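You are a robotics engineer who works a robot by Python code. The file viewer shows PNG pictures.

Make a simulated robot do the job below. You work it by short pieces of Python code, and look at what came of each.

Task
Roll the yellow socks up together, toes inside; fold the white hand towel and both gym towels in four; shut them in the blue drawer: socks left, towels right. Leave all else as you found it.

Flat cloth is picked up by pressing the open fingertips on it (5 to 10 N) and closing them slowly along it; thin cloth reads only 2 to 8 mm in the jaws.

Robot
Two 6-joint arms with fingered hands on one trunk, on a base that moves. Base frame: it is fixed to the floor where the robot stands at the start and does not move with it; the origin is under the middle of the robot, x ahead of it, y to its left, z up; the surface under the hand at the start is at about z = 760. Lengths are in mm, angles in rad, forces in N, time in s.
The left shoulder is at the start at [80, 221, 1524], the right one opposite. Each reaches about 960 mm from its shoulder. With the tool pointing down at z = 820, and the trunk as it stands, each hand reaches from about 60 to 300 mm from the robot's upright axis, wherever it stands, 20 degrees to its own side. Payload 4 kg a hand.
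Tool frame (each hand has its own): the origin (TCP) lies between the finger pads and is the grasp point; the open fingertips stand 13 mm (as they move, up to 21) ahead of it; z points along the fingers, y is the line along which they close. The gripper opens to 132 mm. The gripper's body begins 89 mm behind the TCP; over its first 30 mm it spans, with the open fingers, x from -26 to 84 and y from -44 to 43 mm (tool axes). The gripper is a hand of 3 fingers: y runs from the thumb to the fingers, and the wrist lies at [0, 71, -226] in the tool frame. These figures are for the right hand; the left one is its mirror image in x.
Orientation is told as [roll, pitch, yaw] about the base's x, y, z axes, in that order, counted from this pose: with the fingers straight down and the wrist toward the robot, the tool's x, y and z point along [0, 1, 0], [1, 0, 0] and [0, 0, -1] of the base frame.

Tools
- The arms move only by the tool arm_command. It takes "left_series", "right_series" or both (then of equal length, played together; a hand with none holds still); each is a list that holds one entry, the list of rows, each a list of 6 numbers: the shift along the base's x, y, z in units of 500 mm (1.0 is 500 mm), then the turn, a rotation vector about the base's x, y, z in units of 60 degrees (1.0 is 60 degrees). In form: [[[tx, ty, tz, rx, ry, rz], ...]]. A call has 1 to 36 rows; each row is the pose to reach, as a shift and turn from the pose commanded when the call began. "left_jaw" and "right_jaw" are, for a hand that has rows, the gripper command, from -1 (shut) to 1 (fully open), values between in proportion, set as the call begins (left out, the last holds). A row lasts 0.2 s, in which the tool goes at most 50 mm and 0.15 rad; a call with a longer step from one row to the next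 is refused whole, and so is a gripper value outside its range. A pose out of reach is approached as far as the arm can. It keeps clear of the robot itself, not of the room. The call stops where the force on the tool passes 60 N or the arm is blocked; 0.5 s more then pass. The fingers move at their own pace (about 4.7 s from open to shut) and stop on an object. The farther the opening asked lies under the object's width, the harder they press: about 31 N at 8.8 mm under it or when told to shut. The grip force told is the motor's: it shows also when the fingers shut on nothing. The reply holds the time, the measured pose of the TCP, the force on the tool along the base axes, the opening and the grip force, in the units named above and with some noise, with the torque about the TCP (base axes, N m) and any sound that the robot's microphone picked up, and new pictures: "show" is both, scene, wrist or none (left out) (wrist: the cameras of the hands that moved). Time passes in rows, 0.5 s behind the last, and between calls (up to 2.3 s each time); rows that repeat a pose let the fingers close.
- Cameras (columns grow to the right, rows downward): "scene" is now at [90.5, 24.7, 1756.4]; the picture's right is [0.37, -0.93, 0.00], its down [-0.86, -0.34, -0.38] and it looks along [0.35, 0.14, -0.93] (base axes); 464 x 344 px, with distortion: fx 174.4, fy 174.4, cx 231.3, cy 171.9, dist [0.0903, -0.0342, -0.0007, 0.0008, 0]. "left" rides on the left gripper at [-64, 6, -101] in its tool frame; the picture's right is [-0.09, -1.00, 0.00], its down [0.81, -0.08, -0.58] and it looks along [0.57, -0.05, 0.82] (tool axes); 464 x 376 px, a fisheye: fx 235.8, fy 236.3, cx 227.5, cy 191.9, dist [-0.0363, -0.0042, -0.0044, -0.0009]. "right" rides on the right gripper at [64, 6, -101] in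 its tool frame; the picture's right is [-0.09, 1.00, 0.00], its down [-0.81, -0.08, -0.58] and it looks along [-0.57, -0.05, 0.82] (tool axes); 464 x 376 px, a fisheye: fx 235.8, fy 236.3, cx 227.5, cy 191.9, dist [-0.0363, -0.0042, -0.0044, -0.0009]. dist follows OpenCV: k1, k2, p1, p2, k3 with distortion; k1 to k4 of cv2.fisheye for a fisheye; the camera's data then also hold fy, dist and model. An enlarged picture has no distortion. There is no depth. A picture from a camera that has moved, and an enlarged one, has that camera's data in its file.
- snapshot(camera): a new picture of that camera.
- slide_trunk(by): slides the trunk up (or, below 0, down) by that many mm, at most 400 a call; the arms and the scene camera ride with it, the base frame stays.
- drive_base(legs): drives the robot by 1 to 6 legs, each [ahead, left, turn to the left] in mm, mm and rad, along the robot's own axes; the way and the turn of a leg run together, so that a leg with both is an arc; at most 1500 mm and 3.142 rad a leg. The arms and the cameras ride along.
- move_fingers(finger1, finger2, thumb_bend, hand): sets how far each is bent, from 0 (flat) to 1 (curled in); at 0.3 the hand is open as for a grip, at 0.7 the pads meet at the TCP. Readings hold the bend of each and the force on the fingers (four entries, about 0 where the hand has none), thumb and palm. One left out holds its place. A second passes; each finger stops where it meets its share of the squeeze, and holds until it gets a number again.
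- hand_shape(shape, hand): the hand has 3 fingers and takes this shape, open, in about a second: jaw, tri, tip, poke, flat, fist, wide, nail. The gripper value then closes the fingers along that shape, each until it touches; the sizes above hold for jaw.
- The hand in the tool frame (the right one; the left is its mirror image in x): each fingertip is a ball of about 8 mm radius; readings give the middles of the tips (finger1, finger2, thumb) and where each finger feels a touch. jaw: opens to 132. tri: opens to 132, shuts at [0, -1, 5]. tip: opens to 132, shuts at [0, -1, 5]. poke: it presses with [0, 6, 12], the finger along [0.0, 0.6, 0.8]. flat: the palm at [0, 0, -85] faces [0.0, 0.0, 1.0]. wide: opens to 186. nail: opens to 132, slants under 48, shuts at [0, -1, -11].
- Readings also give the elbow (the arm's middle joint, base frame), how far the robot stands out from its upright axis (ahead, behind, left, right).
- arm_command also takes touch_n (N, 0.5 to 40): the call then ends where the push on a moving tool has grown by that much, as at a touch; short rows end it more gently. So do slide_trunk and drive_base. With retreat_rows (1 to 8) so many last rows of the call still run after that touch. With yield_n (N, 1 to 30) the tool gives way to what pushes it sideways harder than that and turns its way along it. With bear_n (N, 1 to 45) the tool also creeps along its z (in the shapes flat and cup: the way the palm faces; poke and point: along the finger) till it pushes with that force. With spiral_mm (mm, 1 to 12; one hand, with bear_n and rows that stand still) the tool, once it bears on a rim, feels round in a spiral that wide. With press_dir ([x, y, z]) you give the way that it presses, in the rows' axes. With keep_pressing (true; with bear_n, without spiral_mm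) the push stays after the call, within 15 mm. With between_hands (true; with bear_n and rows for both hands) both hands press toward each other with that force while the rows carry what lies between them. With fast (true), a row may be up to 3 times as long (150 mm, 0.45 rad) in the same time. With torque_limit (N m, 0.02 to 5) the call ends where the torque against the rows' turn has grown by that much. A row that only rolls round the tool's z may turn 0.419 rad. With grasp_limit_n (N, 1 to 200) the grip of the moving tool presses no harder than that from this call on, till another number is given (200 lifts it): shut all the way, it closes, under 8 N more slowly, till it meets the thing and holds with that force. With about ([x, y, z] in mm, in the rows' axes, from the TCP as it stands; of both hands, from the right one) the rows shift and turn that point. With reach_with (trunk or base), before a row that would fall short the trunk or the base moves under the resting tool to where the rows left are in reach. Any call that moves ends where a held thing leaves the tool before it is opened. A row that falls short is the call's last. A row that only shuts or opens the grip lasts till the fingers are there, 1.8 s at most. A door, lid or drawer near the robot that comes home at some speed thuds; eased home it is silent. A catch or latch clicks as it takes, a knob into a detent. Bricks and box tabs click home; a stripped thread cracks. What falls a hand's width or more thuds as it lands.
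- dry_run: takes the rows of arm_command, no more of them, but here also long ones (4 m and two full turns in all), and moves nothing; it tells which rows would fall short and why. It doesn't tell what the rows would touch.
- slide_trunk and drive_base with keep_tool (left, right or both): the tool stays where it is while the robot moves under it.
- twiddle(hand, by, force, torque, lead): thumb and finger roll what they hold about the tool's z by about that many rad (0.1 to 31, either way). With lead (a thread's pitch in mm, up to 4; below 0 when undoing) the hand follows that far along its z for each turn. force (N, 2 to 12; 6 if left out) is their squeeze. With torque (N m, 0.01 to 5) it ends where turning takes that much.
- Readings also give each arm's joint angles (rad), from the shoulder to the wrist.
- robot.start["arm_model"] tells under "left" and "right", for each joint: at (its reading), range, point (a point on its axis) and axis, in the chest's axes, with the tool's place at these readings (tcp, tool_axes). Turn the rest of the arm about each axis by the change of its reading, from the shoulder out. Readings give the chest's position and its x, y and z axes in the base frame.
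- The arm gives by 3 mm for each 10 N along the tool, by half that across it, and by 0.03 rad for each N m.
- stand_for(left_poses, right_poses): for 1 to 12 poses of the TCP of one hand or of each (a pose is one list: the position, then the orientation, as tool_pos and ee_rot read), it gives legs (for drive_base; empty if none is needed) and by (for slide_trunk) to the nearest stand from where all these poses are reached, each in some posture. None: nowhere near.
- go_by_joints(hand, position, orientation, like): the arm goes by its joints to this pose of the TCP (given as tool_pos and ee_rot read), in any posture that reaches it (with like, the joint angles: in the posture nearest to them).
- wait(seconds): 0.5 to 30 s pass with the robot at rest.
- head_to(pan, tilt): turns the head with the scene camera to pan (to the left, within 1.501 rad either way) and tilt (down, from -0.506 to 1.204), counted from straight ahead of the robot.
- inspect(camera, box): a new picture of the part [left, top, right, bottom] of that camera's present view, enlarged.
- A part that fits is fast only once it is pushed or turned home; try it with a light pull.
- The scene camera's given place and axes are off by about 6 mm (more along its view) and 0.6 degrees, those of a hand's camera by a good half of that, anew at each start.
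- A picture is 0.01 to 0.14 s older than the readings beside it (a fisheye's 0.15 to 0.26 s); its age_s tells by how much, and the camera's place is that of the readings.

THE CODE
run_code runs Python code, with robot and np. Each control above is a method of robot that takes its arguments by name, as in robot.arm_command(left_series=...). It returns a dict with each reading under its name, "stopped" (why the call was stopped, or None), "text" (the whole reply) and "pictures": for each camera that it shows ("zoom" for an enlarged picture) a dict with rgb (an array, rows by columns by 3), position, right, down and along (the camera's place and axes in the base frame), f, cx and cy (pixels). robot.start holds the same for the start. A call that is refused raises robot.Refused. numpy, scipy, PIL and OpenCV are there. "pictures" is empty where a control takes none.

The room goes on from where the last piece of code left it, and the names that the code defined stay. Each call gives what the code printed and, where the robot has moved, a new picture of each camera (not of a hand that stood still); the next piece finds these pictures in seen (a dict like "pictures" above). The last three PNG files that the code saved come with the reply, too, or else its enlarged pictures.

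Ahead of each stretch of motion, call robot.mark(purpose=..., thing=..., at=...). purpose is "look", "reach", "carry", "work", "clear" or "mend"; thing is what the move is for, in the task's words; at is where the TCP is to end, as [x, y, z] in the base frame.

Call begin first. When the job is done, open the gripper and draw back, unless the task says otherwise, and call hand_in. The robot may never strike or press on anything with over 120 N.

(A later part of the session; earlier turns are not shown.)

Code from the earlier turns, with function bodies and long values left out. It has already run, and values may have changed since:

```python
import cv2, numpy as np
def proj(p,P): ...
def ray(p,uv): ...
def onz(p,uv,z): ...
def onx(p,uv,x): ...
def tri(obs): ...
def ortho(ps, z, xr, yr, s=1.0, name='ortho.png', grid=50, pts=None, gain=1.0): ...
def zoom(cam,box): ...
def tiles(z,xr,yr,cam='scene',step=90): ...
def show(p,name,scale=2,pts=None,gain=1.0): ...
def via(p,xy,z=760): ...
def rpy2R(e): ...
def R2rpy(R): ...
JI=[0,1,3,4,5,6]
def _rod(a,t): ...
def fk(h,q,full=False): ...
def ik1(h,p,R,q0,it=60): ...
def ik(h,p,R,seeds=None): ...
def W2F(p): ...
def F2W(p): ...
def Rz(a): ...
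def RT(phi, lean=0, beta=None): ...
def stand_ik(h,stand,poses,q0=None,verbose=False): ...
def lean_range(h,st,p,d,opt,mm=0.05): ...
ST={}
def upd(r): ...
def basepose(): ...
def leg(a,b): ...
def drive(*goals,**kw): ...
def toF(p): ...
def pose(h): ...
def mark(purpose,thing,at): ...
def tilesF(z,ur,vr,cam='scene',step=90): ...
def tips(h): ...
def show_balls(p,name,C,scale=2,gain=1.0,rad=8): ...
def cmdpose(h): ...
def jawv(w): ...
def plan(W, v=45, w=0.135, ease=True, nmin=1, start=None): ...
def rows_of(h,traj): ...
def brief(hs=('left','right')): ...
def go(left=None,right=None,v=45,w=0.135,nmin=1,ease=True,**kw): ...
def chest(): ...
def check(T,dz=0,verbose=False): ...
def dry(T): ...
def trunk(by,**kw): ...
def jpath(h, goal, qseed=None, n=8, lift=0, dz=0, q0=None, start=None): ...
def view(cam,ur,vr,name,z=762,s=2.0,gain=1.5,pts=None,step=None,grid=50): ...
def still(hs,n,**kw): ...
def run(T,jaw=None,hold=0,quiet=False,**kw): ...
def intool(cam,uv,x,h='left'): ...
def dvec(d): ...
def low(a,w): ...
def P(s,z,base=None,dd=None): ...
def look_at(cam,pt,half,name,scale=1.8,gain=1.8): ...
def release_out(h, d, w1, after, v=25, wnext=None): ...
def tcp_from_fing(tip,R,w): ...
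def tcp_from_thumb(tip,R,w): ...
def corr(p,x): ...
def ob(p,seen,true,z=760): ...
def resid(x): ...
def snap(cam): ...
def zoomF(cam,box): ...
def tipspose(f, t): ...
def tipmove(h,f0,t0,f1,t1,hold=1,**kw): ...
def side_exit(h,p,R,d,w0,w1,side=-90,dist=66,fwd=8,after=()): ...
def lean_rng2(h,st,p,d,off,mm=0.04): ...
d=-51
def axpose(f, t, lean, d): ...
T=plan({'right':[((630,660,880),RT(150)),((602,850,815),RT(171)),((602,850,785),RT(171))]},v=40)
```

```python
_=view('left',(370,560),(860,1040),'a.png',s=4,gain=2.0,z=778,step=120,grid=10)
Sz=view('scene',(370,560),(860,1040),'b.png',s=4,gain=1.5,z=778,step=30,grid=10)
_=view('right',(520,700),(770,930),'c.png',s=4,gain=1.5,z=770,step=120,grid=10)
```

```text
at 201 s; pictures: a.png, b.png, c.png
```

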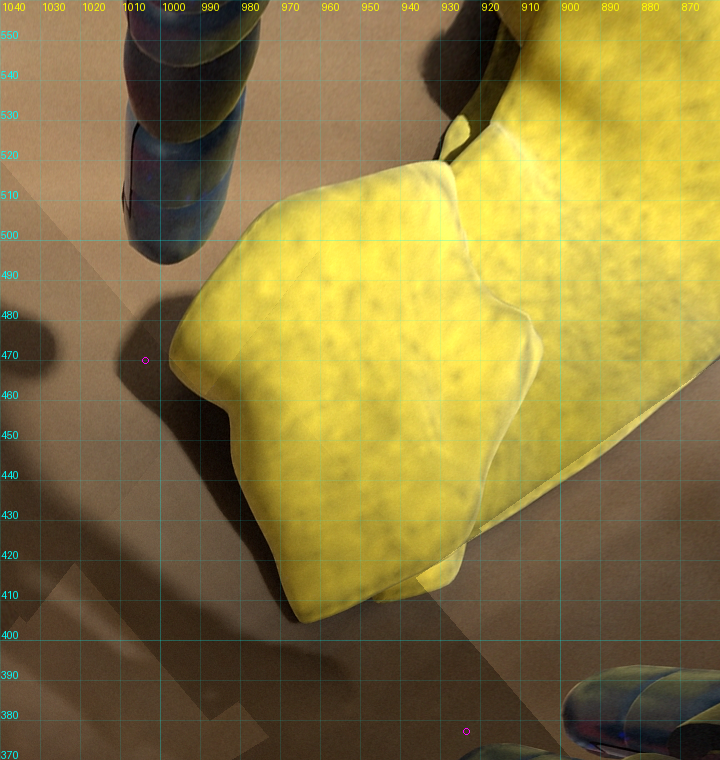

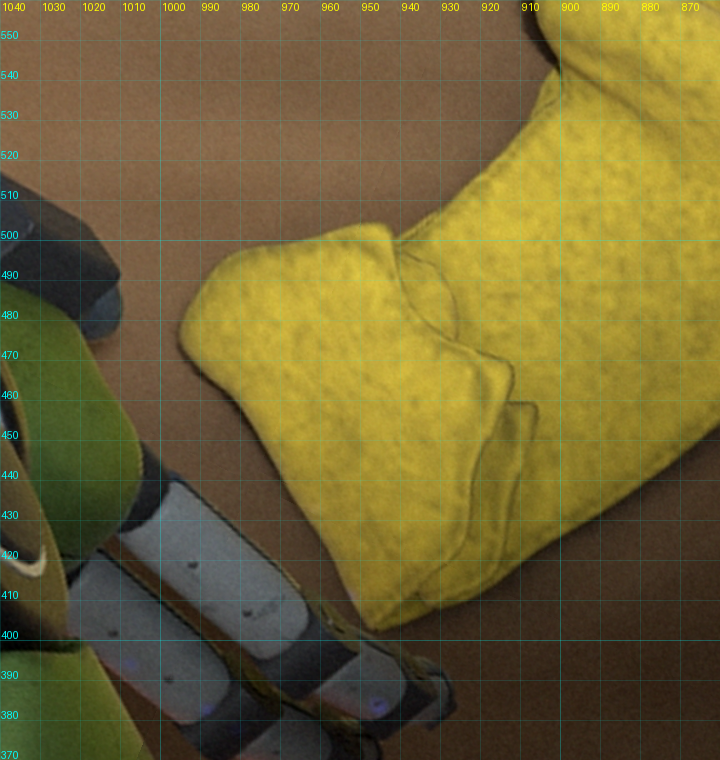

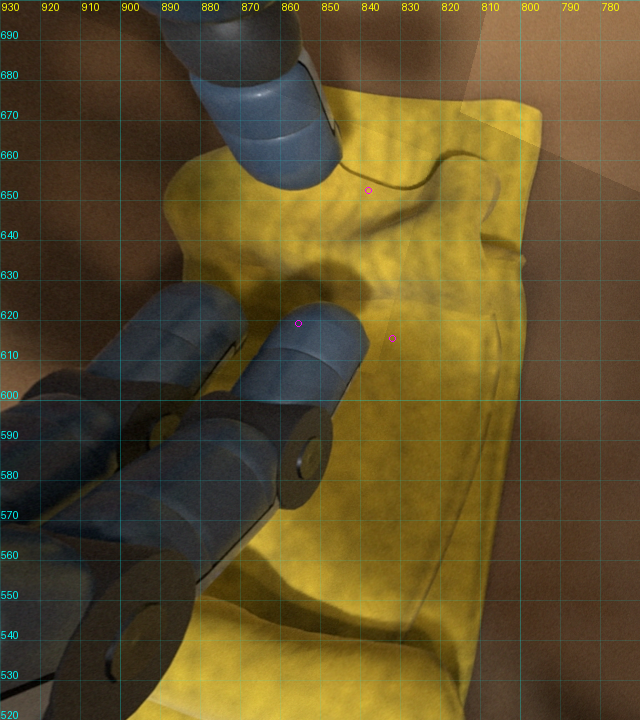

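```python
u0,v0,psi=basepose()
for st in [(u0,v0,psi,1305),(u0,v0,psi,1260),(u0,v0+50,psi,1305),(u0+20,v0+60,psi-10,1305),(u0+20,v0+80,psi-25,1305)]:
    print(np.round(st),[lean_rng2('left',st,(u,v,z),dd,-90) for u,v,z,dd in ((448,955,778,-57),(448,955,778,-50),(485,900,788,-45),(480,905,778,-45),(520,865,788,-15),(510,870,780,-15),(550,855,790,-10))])
```

```text
[ 112.  609.   45. 1305.] [(-25, 85), (-40, 75), (-60, 65), (-60, 65), (-80, 35), (-80, 40), (-80, 30)]
[ 112.  609.   45. 1260.] [(-35, 90), (-50, 90), (-70, 70), (-65, 70), (-80, 45), (-80, 45), (-80, 35)]
[ 112.  659.   45. 1305.] [(-40, 80), (-50, 75), (-65, 60), (-60, 60), (-80, 35), (-80, 35), (-80, 25)]
[ 132.  669.   35. 1305.] [(-35, 90), (-45, 85), (-65, 70), (-60, 70), (-80, 20), (-80, 25), (-80, 20)]
[ 132.  689.   20. 1305.] [(-35, 90), (-40, 90), (-60, 60), (-60, 65), (-80, 5), (-80, 10), (-80, 5)]
at 201 s; pictures: none, as the robot has not moved
```

```python
d=-55
ax=dvec(d+90); c=np.array([450,954,777.5])
g,w=axpose(c-ax*61,c+ax*61,-35,d); print(g[0],w)
mark('reach','yellow socks',g[0])
r=go(right=[((640,720,870),RT(160)),((640,440,890),RT(125))],v=45,quiet=True)
r=trunk(-45,keep_tool='both')
Wp=[(g[0]+[-8,10,25],g[1]),g]; Wf=[((455,947,795),RT(d-90,0,d)),((474,920,803),RT(d-88,45,d+2)),((494,893,790),RT(d-82,68,d+8))]
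T=plan({'left':Wp+Wf},v=20); check(T); dry(T)
```

```text
[448.52 956.11 781.19] 105.99999999999994
trunk None [-4.2, 621.5, 1261.5]
 check left rows 20 margin 0.09 at 4 err 0.000 maxdq 0.27 q end [-1.01  0.68  0.66 -1.23 -1.72 -2.59]
 dry: every row is in reach
left fingertips at the last pose, as now bent (base frame): [[270.0, 927.0, 798.0], [279.0, 922.0, 776.0], [347.0, 1022.0, 788.0]]
at 205 s; pictures: scene, right
```

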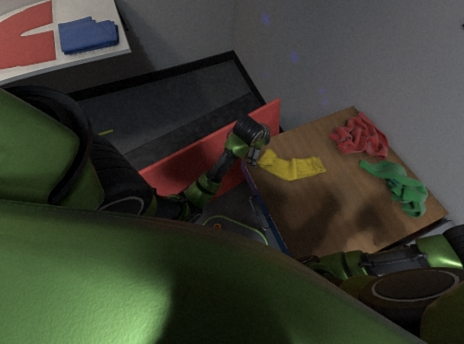

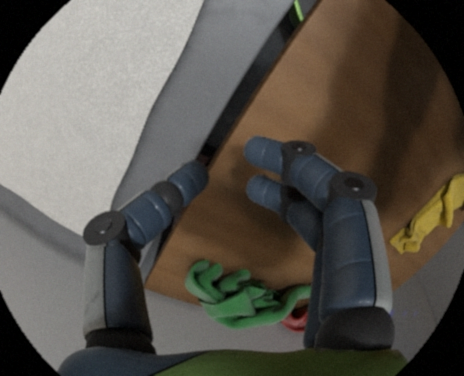

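```python
r=go(left=Wp,v=18,jaw={'left':w})
show(snap('left'),'c.png',1.6,gain=2.2)
mark('work','yellow socks',(494,893,790))
r=run({'left':[g]*9},jaw={'left':60},grasp_limit_n=5)
print(ST['left_fingertips'])
show(snap('left'),'a.png',2,gain=2.2)
z=look_at('right',(450,950,778),22,'b.png',gain=1.8)
```

```text
left p [448.3 956.2 780.8] y [-0.82 -0.58  0.  ] z [ 0.33 -0.47 -0.82] F [ 0.5 -3.6  1.1] w 106.1 g 0.1 tipz [768.8 783.5 778.2] ff [0.1, 0.1, 0.0, 0.0, 0.0, 0.0] q [-0.21 -0.03  1.94  0.47 -1.15 -2.9 ]
  note: ['left_mean force: [0.74, -3.63, 2.13]', 'left_touch: [[-15.3, 35.5, 14.1], -, -]', 'right_mean force: [-0.69, 0.92, 0.06]']
  left p [448.1 956.1 781. ] y [-0.82 -0.58  0.  ] z [ 0.33 -0.47 -0.82] F [-0.  -3.9  2.1] w 50.7 g 0.9 tipz [770.  783.7 778.7] ff [1.4, 0.0, 0.1, 0.0, 0.0, 0.0] q [-0.22 -0.03  1.94  0.47 -1.16 -2.9 ]
[[-12.4, 34.8, 4.9], [11.9, 31.8, 5.0], [0.3, -32.7, 2.9]]
at 210 s; pictures: scene, left, c.png, a.png, b.png
```

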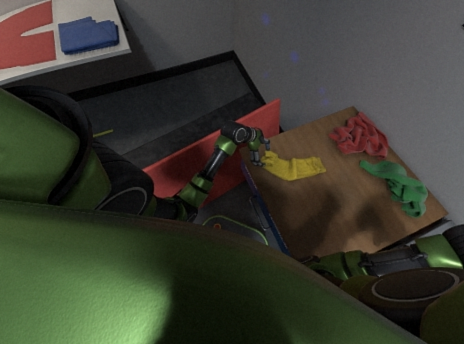

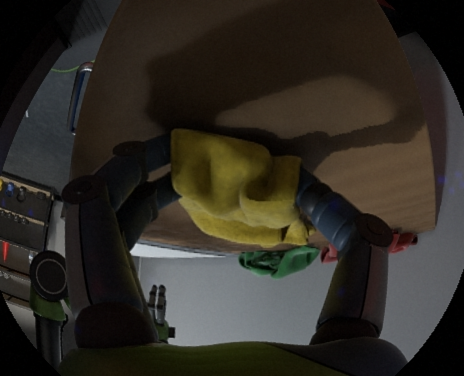

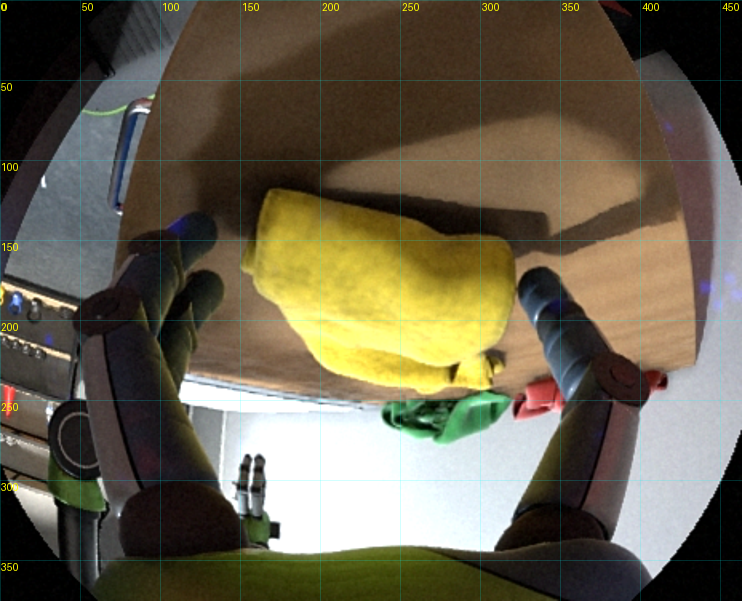

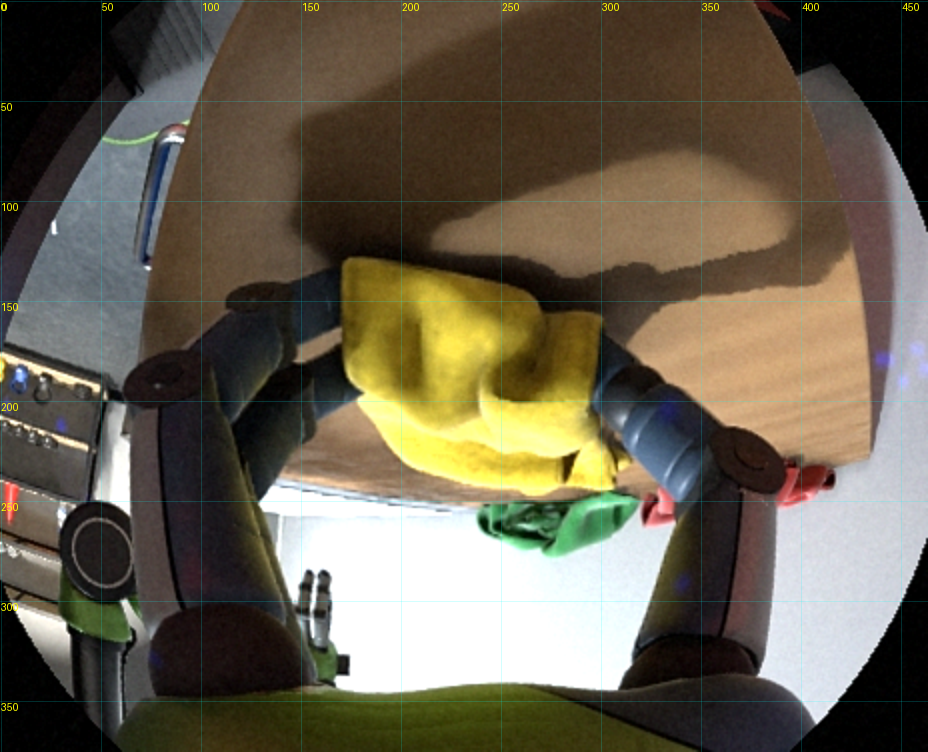

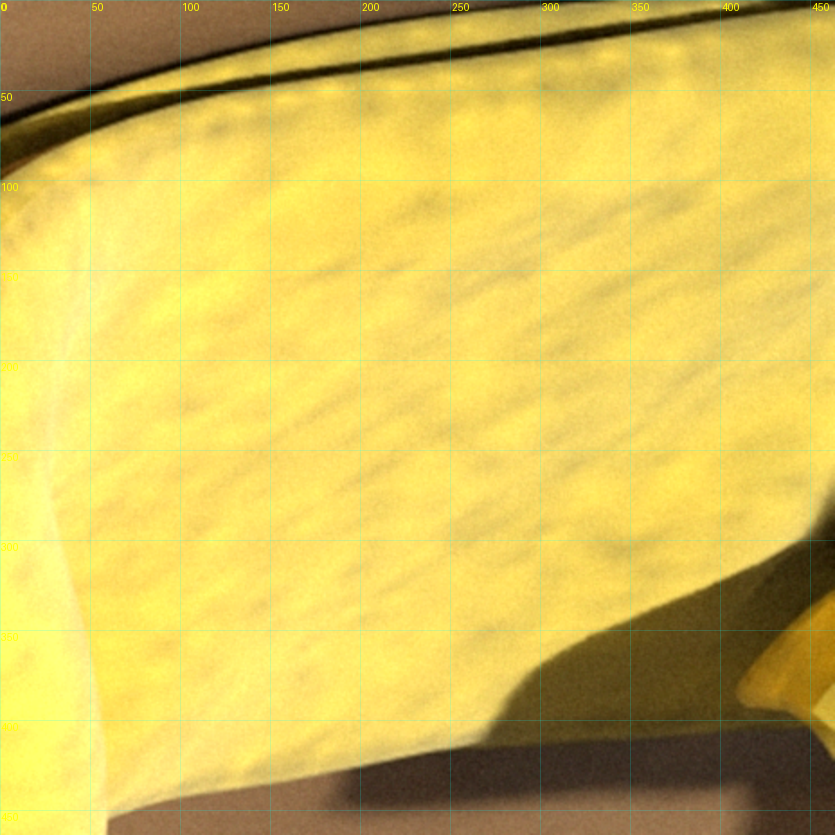

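```python
T=plan({'left':Wf},v=16,w=0.12); check(T)
r=run(T)
show(snap('left'),'a.png',2,gain=2.2)
z=look_at('right',(480,905,785),60,'b.png',gain=1.8)
z=look_at('scene',(480,905,785),24,'c.png',gain=1.6)
```

```text
check left rows 17 margin 0.12 at 0 err 0.000 maxdq 0.25 q end [-1.01  0.68  0.65 -1.23 -1.72 -2.58]
  note: ['stopped in row 17 (left hand): the held thing left the tool; the commanded pose is now the measured one']
  STOPPED stopped in row 17 (left hand): the held thing left the tool; the commanded pose is now the measured one
  left p [494.3 892.4 789.2] y [-0.73 -0.68 -0.  ] z [-0.63  0.68 -0.37] F [-4.2  1.7 -1.4] w 59.3 g 0.1 tipz [798.6 776.1 788.1] ff [0.1, 0.0, 0.0, 0.1, 0.0, 0.1] q [-1.02  0.68  0.65 -1.23 -1.73 -2.58]
at 214 s; pictures: scene, left, a.png, b.png, c.png
```

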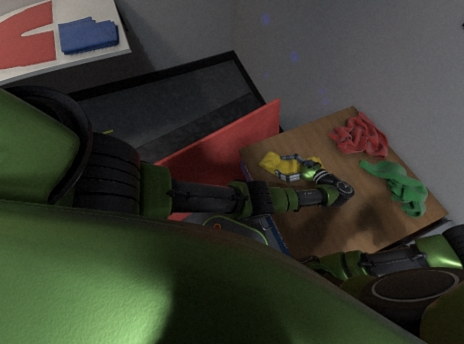

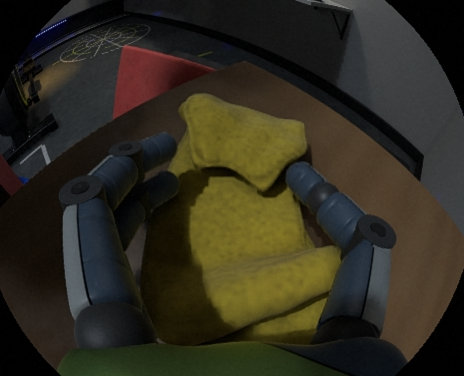

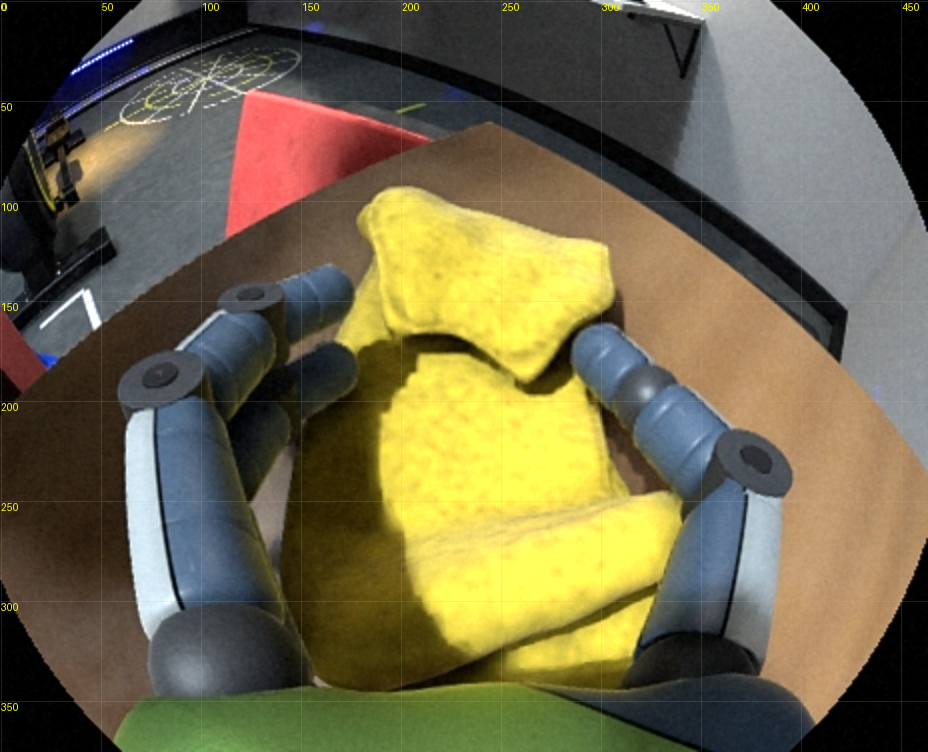

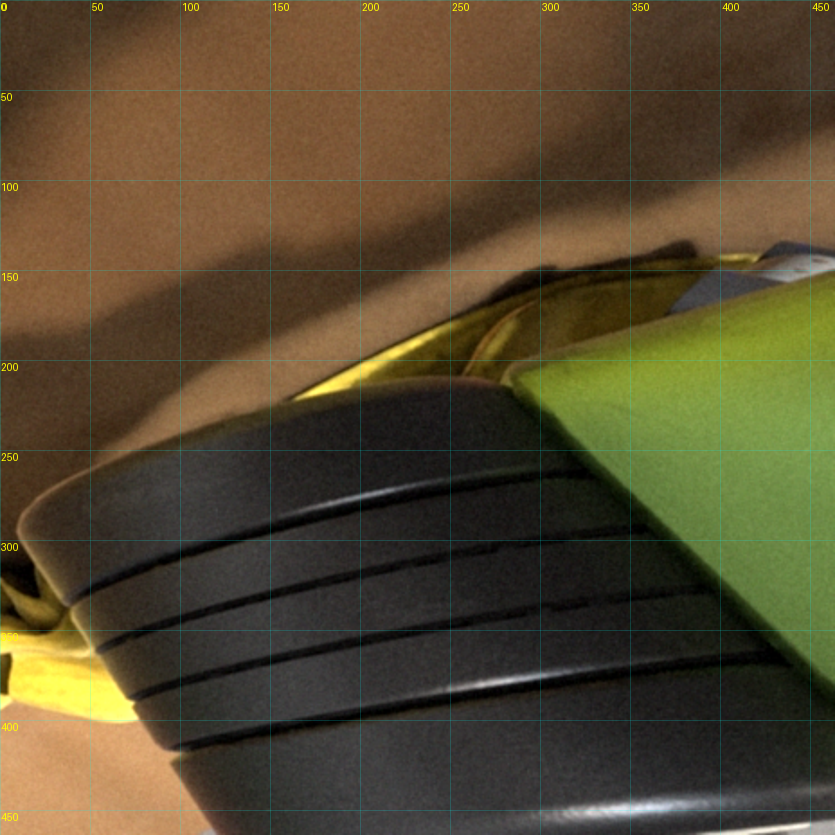

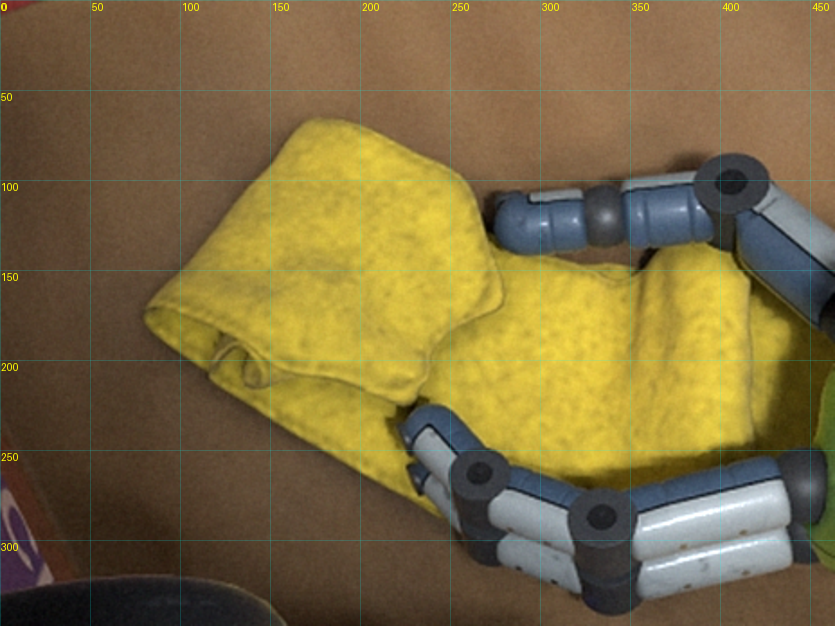

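```python
brief()
```

```text
left p [494.3 892.4 789.2] y [-0.73 -0.68 -0.  ] z [-0.63  0.68 -0.37] F [-4.2  1.7 -1.4] w 59.3 g 0.1 tipz [798.6 776.1 788.1] ff [0.1, 0.0, 0.0, 0.1, 0.0, 0.1] q [-1.02  0.68  0.65 -1.23 -1.73 -2.58]
  right p [640.  439.5 890.4] y [-0.57  0.82  0.  ] z [ 0.  0. -1.] F [-0.5  0.6  0.2] w 19.6 g 0.1 tipz [885.7 885.6 886.2] ff [0.0, 0.0, 0.0, 0.0, 0.1, 0.0] q [ 0.85 -0.05  2.48 -0.56 -1.89 -2.56]
at 214 s; pictures: none, as the robot has not moved
```

```python
look_at('scene',(520,900,770),60,'a.png',2.0,1.6)
p=snap('left'); show(p,'b.png',2,gain=1.6)
p=snap('scene'); show(p,'c.png',2,gain=1.3)
```

```text
at 214 s; pictures: a.png, b.png, c.png
```

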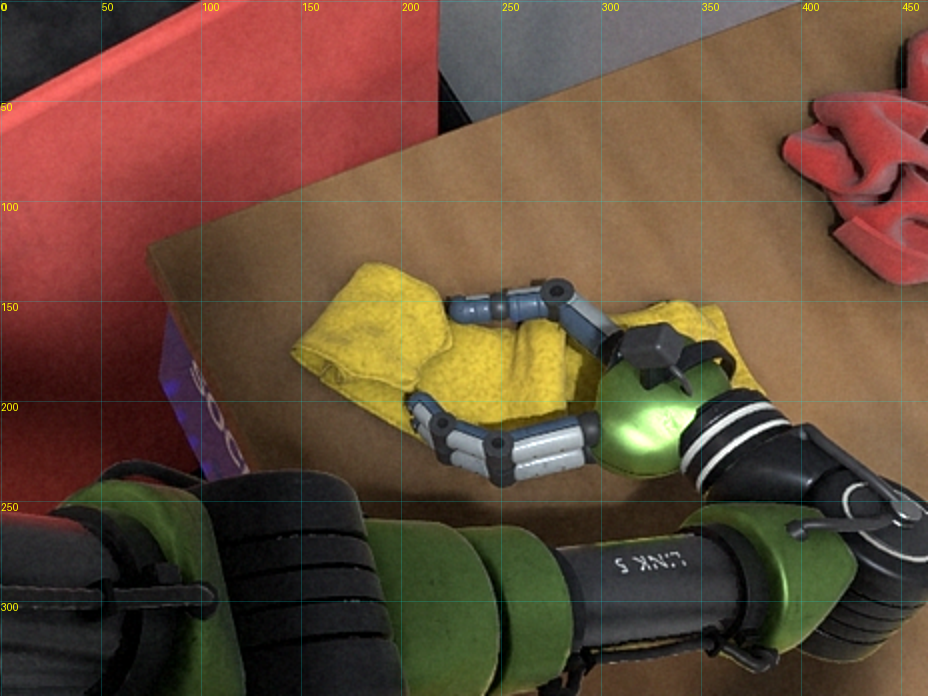

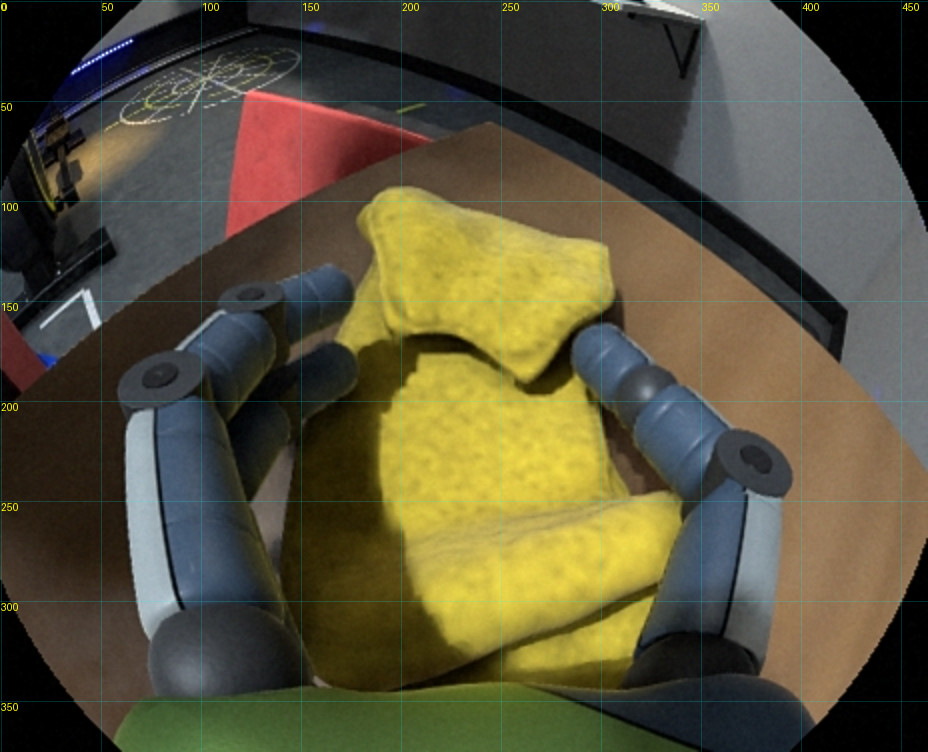

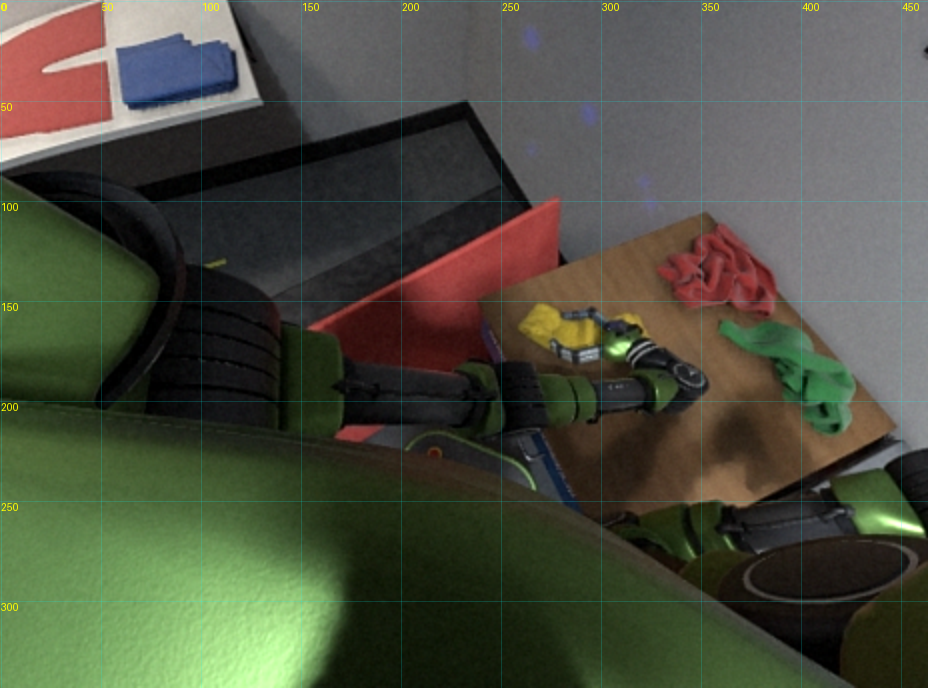

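```python
import time
view('scene',(380,760),(740,1060),'a.png',z=768,s=2.6,gain=1.5)
view('left',(380,620),(780,1060),'b.png',z=775,s=3,gain=1.5)
```

```text
at 214 s; pictures: a.png, b.png
```

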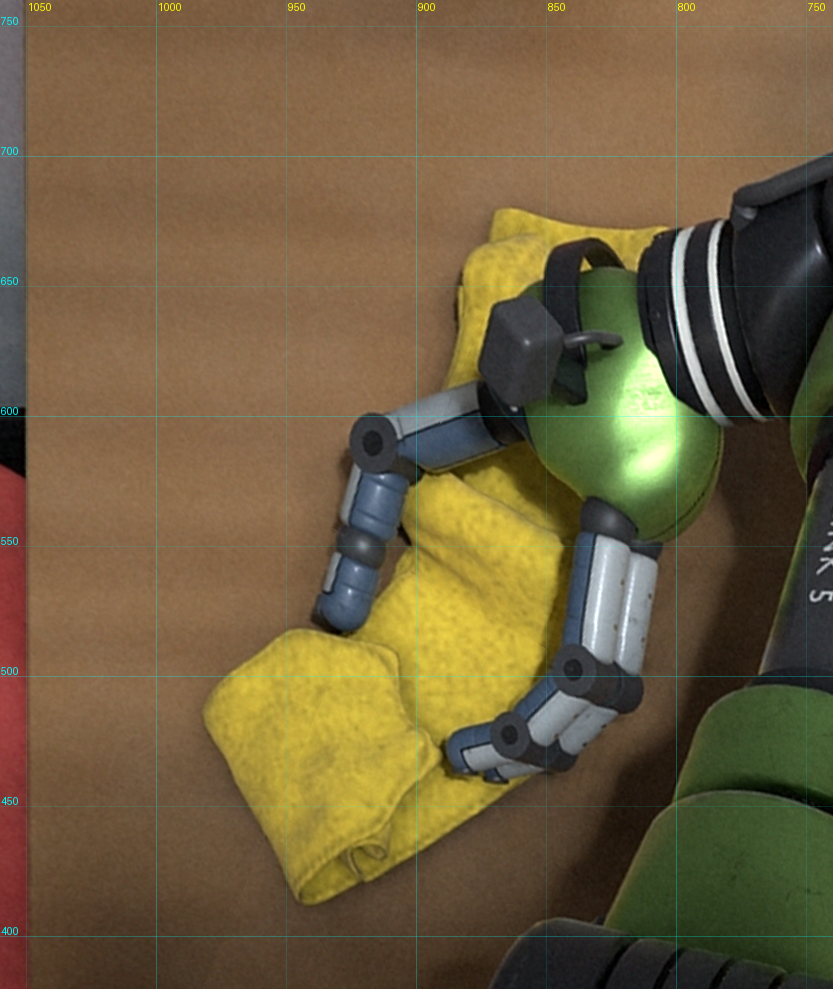

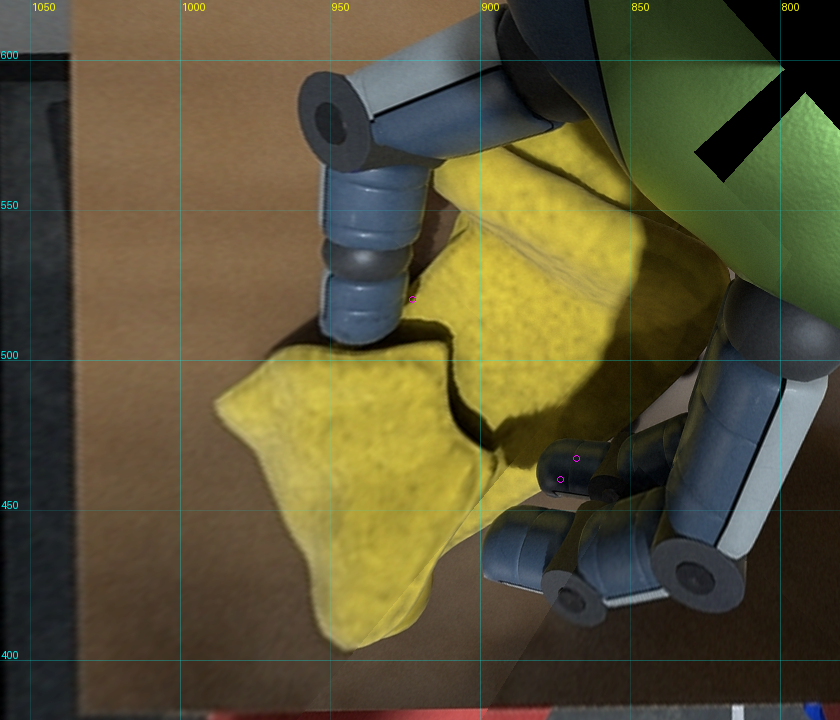

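```python
print(basepose(), chest()[0]); print(JI)
am=robot.start['arm_model']['left']; print([ (k,v) for k,v in am.items() if k!='joints'][:0])
try:
    for j in am['joints']: print(j['range'])
except Exception as e: print(type(am), am.keys() if hasattr(am,'keys') else None)
a0=np.array([450,962,0.])
def X1(thumb_ahead=True,l0=-15,l1=50):
    off=180 if thumb_ahead else 0
    pts=[(30,830,-63,l0),(30,778,-63,l0),(50,805,-58,l0+15),(85,828,-47,20),(112,822,-36,40),(120,792,-31,l1)]
    return [(a0+x*dvec(-47)+[0,0,z],RT(dd+off,ln,dd)) for x,z,dd,ln in pts]
for ta in (True,False):
    T=plan({'left':[((500,885,850),None)]+X1(ta)})
    print(ta); check(T)
```

```text
(np.float64(111.51478510944422), np.float64(608.8074841047821), np.float64(45.414808565335406)) [ 115.35  610.2  1261.6 ]
[0, 1, 3, 4, 5, 6]
[]
<class 'dict'> dict_keys(['at', 'range', 'point', 'axis', 'slides', 'tcp', 'tool_axes'])
True
 check left rows 30 margin 0.00 at 3 err 1.476 maxdq 0.25 q end [-0.81  0.86  0.65 -0.09 -1.66 -3.  ]
False
 check left rows 27 margin 0.00 at 7 err 0.697 maxdq 0.45 q end [-0.91  0.91  0.44 -0.92 -2.01 -0.89]
at 214 s; pictures: none, as the robot has not moved
```

```python
print(np.round(am['range'],2))
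def dense(ps,start=None):
    return plan({'left':ps[1:]},start={'left':ps[0]},v=25)['left']
for ta in (True,False):
    ps=X1(ta); D=[ps[0]]+dense(ps)
    for st in [(115,610,45.4,1261),(115,610,45.4,1350),(115,610,20,1261),(115,650,0,1261),(150,650,70,1261),(115,610,90,1261),(50,600,30,1300),(150,680,45,1300)]:
        m,qs=stand_ik('left',st,D)
        print(ta,st,round(m,2),len(qs),len(D),qs[0][JI] if qs else None,qs[-1][JI] if qs else None)
```

```text
[[-1.87  1.87]
 [-1.15  2.16]
 [ 0.    0.  ]
 [ 0.03  2.57]
 [-2.86  2.86]
 [-2.01  2.01]
 [-3.    3.  ]]
True (115, 610, 45.4, 1261) 0.13 14 14 [-0.26  0.28  1.75  1.03 -1.87  1.93] [-0.81  0.76  0.85 -0.09 -1.76  2.61]
True (115, 610, 45.4, 1350) -0.02 13 14 [-0.26  0.23  1.55  0.98 -1.74  1.71] [-0.8   0.76  0.64 -0.06 -1.5   2.59]
True (115, 610, 20, 1261) -0.01 10 14 [ 0.26  0.04  2.06  1.08 -1.97  1.96] [-0.3   0.24  1.9   0.18 -1.99  2.43]
True (115, 650, 0, 1261) -1 0 14 None None
True (150, 650, 70, 1261) -0.01 13 14 [-0.7   0.4   1.57  1.02 -1.84  1.88] [-1.2   0.91  0.63 -0.06 -1.64  2.55]
True (115, 610, 90, 1261) -0.37 10 14 [-0.95  0.78  0.93  0.98 -1.77  1.6 ] [-1.3   0.97  0.64  0.19 -1.51  2.12]
True (50, 600, 30, 1300) 0.21 14 14 [-0.02  0.25  1.67  1.   -1.8   1.84] [-0.55  0.82  0.61 -0.08 -1.59  2.64]
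True (150, 680, 45, 1300) 0.18 14 14 [-0.36  0.08  1.89  0.99 -1.76  1.93] [-0.92  0.64  0.95 -0.07 -1.75  2.73]
False (115, 610, 45.4, 1261) -1 0 14 None None
False (115, 610, 45.4, 1350) -0.11 6 14 [-0.55  0.27  1.6  -0.45 -1.94 -1.49] [-0.71  0.37  1.35 -0.69 -2.01 -1.3 ]
False (115, 610, 20, 1261) -1 0 14 None None
False (115, 650, 0, 1261) -1 0 14 None None
False (150, 650, 70, 1261) -1 0 14 None None
False (115, 610, 90, 1261) -0.08 7 14 [-1.17  0.77  1.05 -0.45 -1.83 -1.61] [-1.35  1.    0.51 -0.77 -1.83 -1.24]
False (50, 600, 30, 1300) -1 0 14 None None
False (150, 680, 45, 1300) -1 0 14 None None
at 214 s; pictures: none, as the robot has not moved
```

```python
mark('mend','yellow socks (draw the slack out of the upper one)',(640,845,815))
T=plan({'left':[((512,880,828),RT(-135,55,-45)),((580,858,850),RT(-118,22,-28)),((636,846,822),RT(-98))]},v=40)
check(T)
run(T,jaw={'left':38})
view('scene',(380,760),(740,1060),'a.png',z=766,s=2.6,gain=1.5)
p=snap('left'); show(p,'b.png',2,gain=1.6,pts=tips('left'))
view('left',(520,740),(750,940),'c.png',z=766,s=4,gain=1.5)
```

```text
check left rows 12 margin 0.21 at 5 err 0.000 maxdq 0.18 q end [-0.86  0.71  1.1  -0.7  -1.71 -1.78]
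  left p [634.7 846.8 821.4] y [-0.14 -0.99 -0.  ] z [ 0. -0. -1.] F [-0.6 -0.7 -0.1] w 38.6 g 0.0 tipz [816.7 816.5 817.2] ff [0.0, 0.0, 0.0, 0.1, 0.0, 0.1] q [-0.87  0.7   1.12 -0.71 -1.72 -1.78]
at 217 s; pictures: scene, left, a.png, b.png, c.png
```

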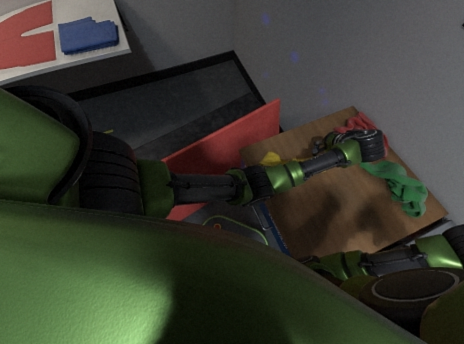

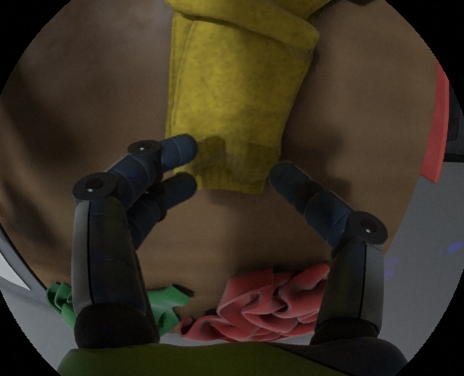

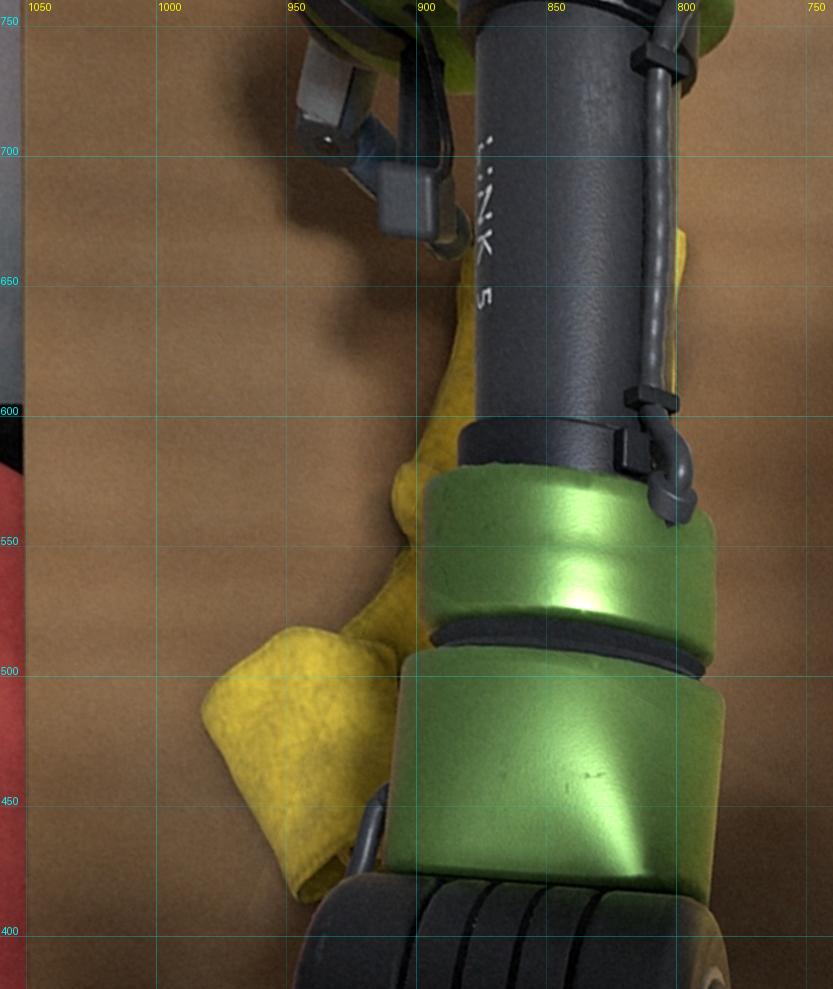

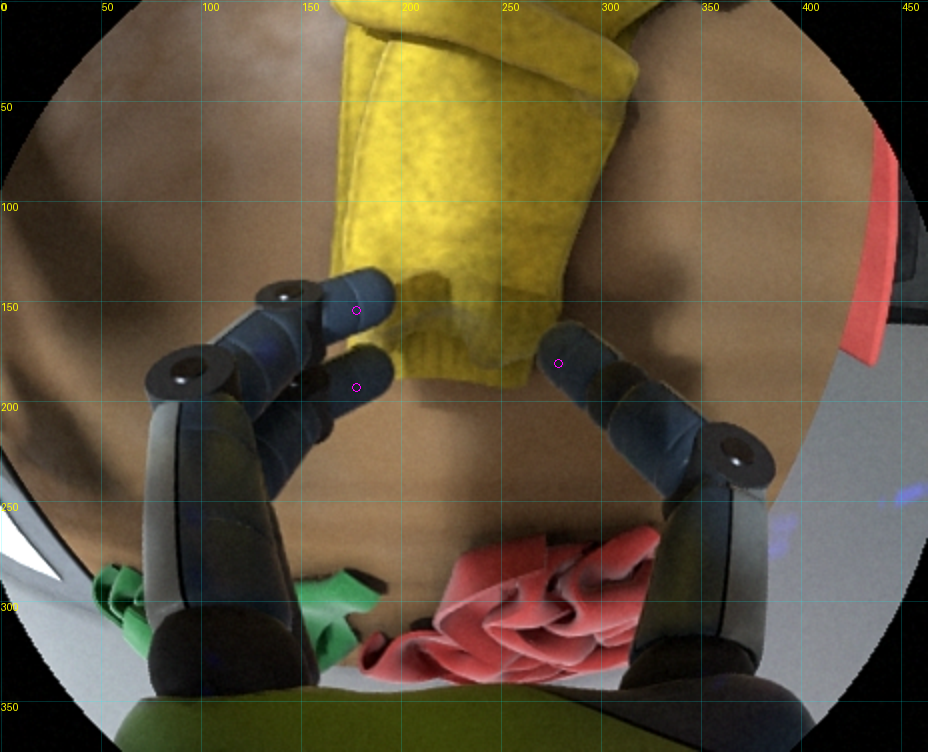

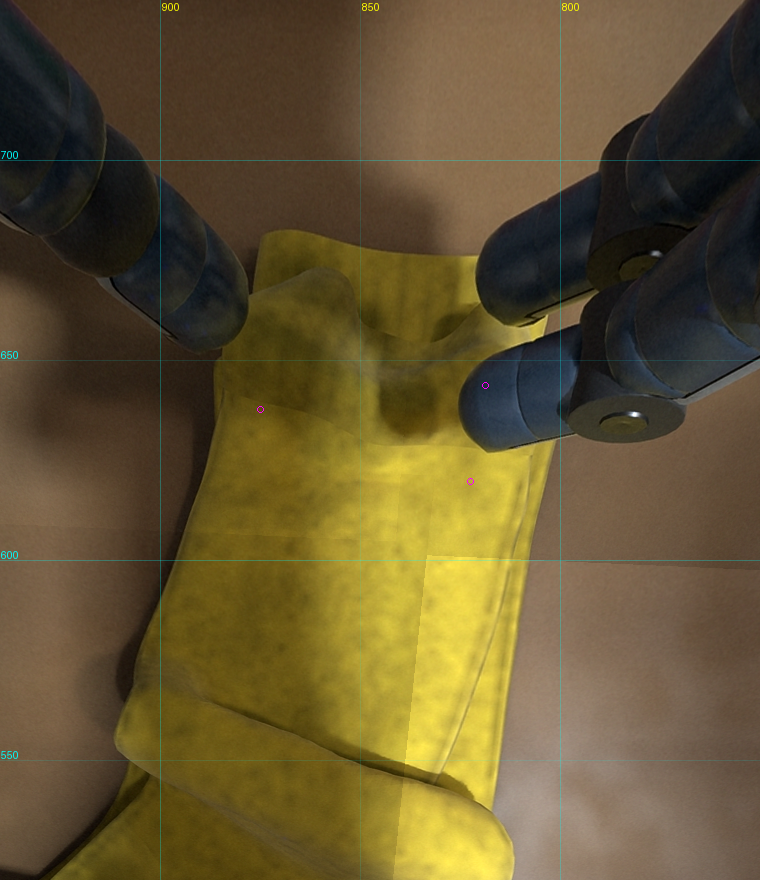

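```python
mark('mend','yellow socks (draw the slack out of the upper one)',(646,848,776))
go(left=[((645,848,795),None),((646,848,781),None)],v=20,jaw={'left':32},quiet=True)
still(['left'],3,bear_n=4)
still(['left'],6,bear_n=4,jaw={'left':0},grasp_limit_n=10)
p,R=pose('left')
go(left=[(p+[4,0,14],RT(-98))],v=8)
z=look_at('left',(640,848,775),110,'a.png',2.0,1.8)
```

```text
note: ['left_mean force: [0.45, -0.67, 2.21]', 'right_mean force: [-0.7, 0.58, 0.01]']
  left p [644.1 849.6 779.3] y [-0.14 -0.99 -0.  ] z [ 0. -0. -1.] F [ 0.4 -0.9  2.5] w 34.3 g 3.9 tipz [774.  774.6 774.8] ff [0.0, 0.0, 0.0, 0.1, 0.0, 0.0] q [-0.86  0.73  0.95 -0.7  -1.61 -1.69]
  note: ['left_mean force: [-0.28, -1.41, 3.76]', 'right_mean force: [-0.73, 0.59, 0.02]']
  left p [644.7 849.5 777.6] y [-0.14 -0.99  0.  ] z [ 0. -0. -1.] F [-0.4 -1.4  3.7] w 12.4 g 9.8 tipz [773.6 774.5 776.1] ff [0.1, 0.0, 0.1, 0.0, 0.0, 0.0] q [-0.86  0.73  0.94 -0.7  -1.6  -1.69]
  left p [647.9 849.3 790.3] y [-0.14 -0.99  0.  ] z [ 0. -0. -1.] F [-0.3 -0.6 -0.1] w 12.1 g 9.6 tipz [786.7 787.2 789.5] ff [0.0, 0.0, 0.0, 0.0, 0.0, 0.0] q [-0.86  0.74  0.96 -0.7  -1.62 -1.7 ]
at 224 s; pictures: scene, left, a.png
```

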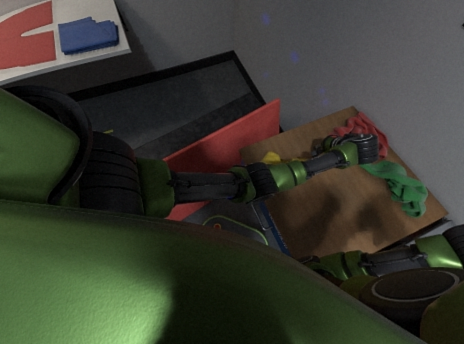

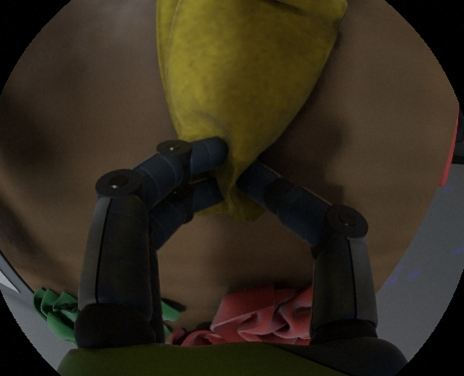

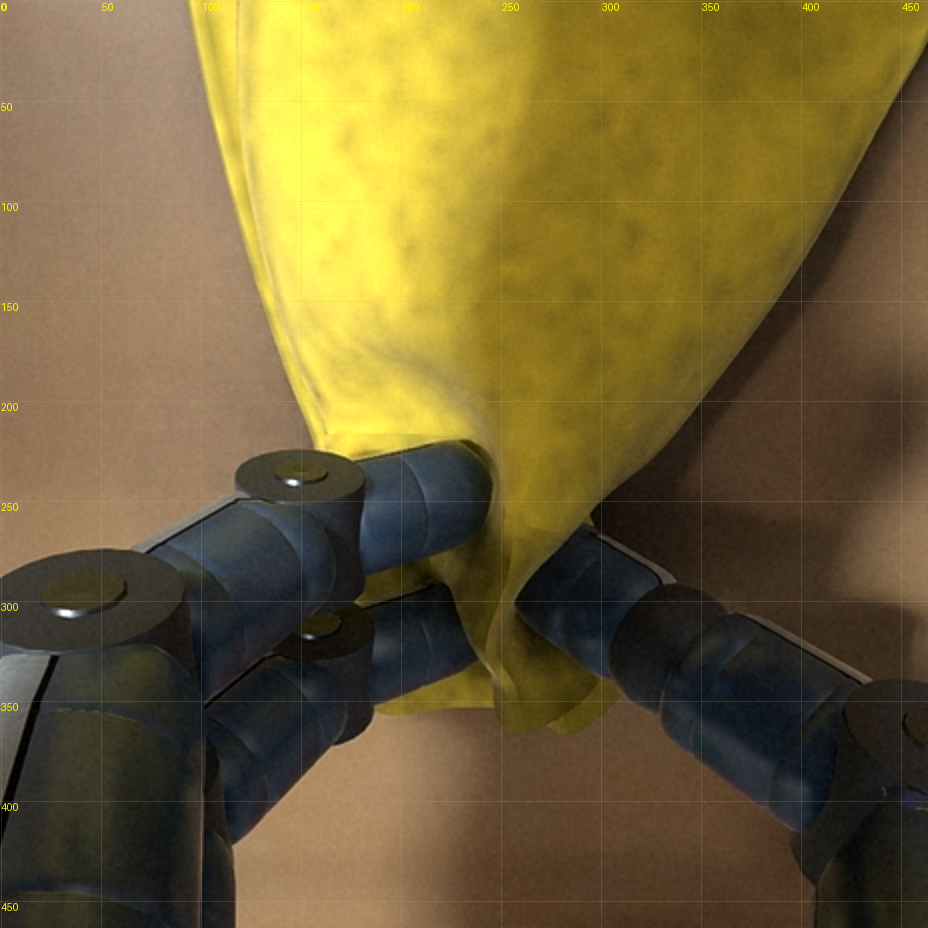

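```python
p,R=cmdpose('left')
view('left',(480,740),(750,940),'c.png',z=766,s=3,gain=1.5)
go(left=[(p+30*dvec(-12)+[0,0,2],R)],v=12)
view('left',(480,740),(750,940),'b.png',z=766,s=3,gain=1.5)
view('scene',(380,760),(740,1060),'a.png',z=766,s=2.0,gain=1.5)
```

```text
left p [677.1 842.9 792.8] y [-0.14 -0.99 -0.  ] z [ 0. -0. -1.] F [-0.8 -0.3 -0.4] w 12.1 g 10.3 tipz [789.2 789.7 792. ] ff [0.1, 0.0, 0.1, 0.0, 0.0, 0.0] q [-0.87  0.88  0.72 -0.7  -1.54 -1.63]
at 225 s; pictures: scene, left, c.png, b.png, a.png
```

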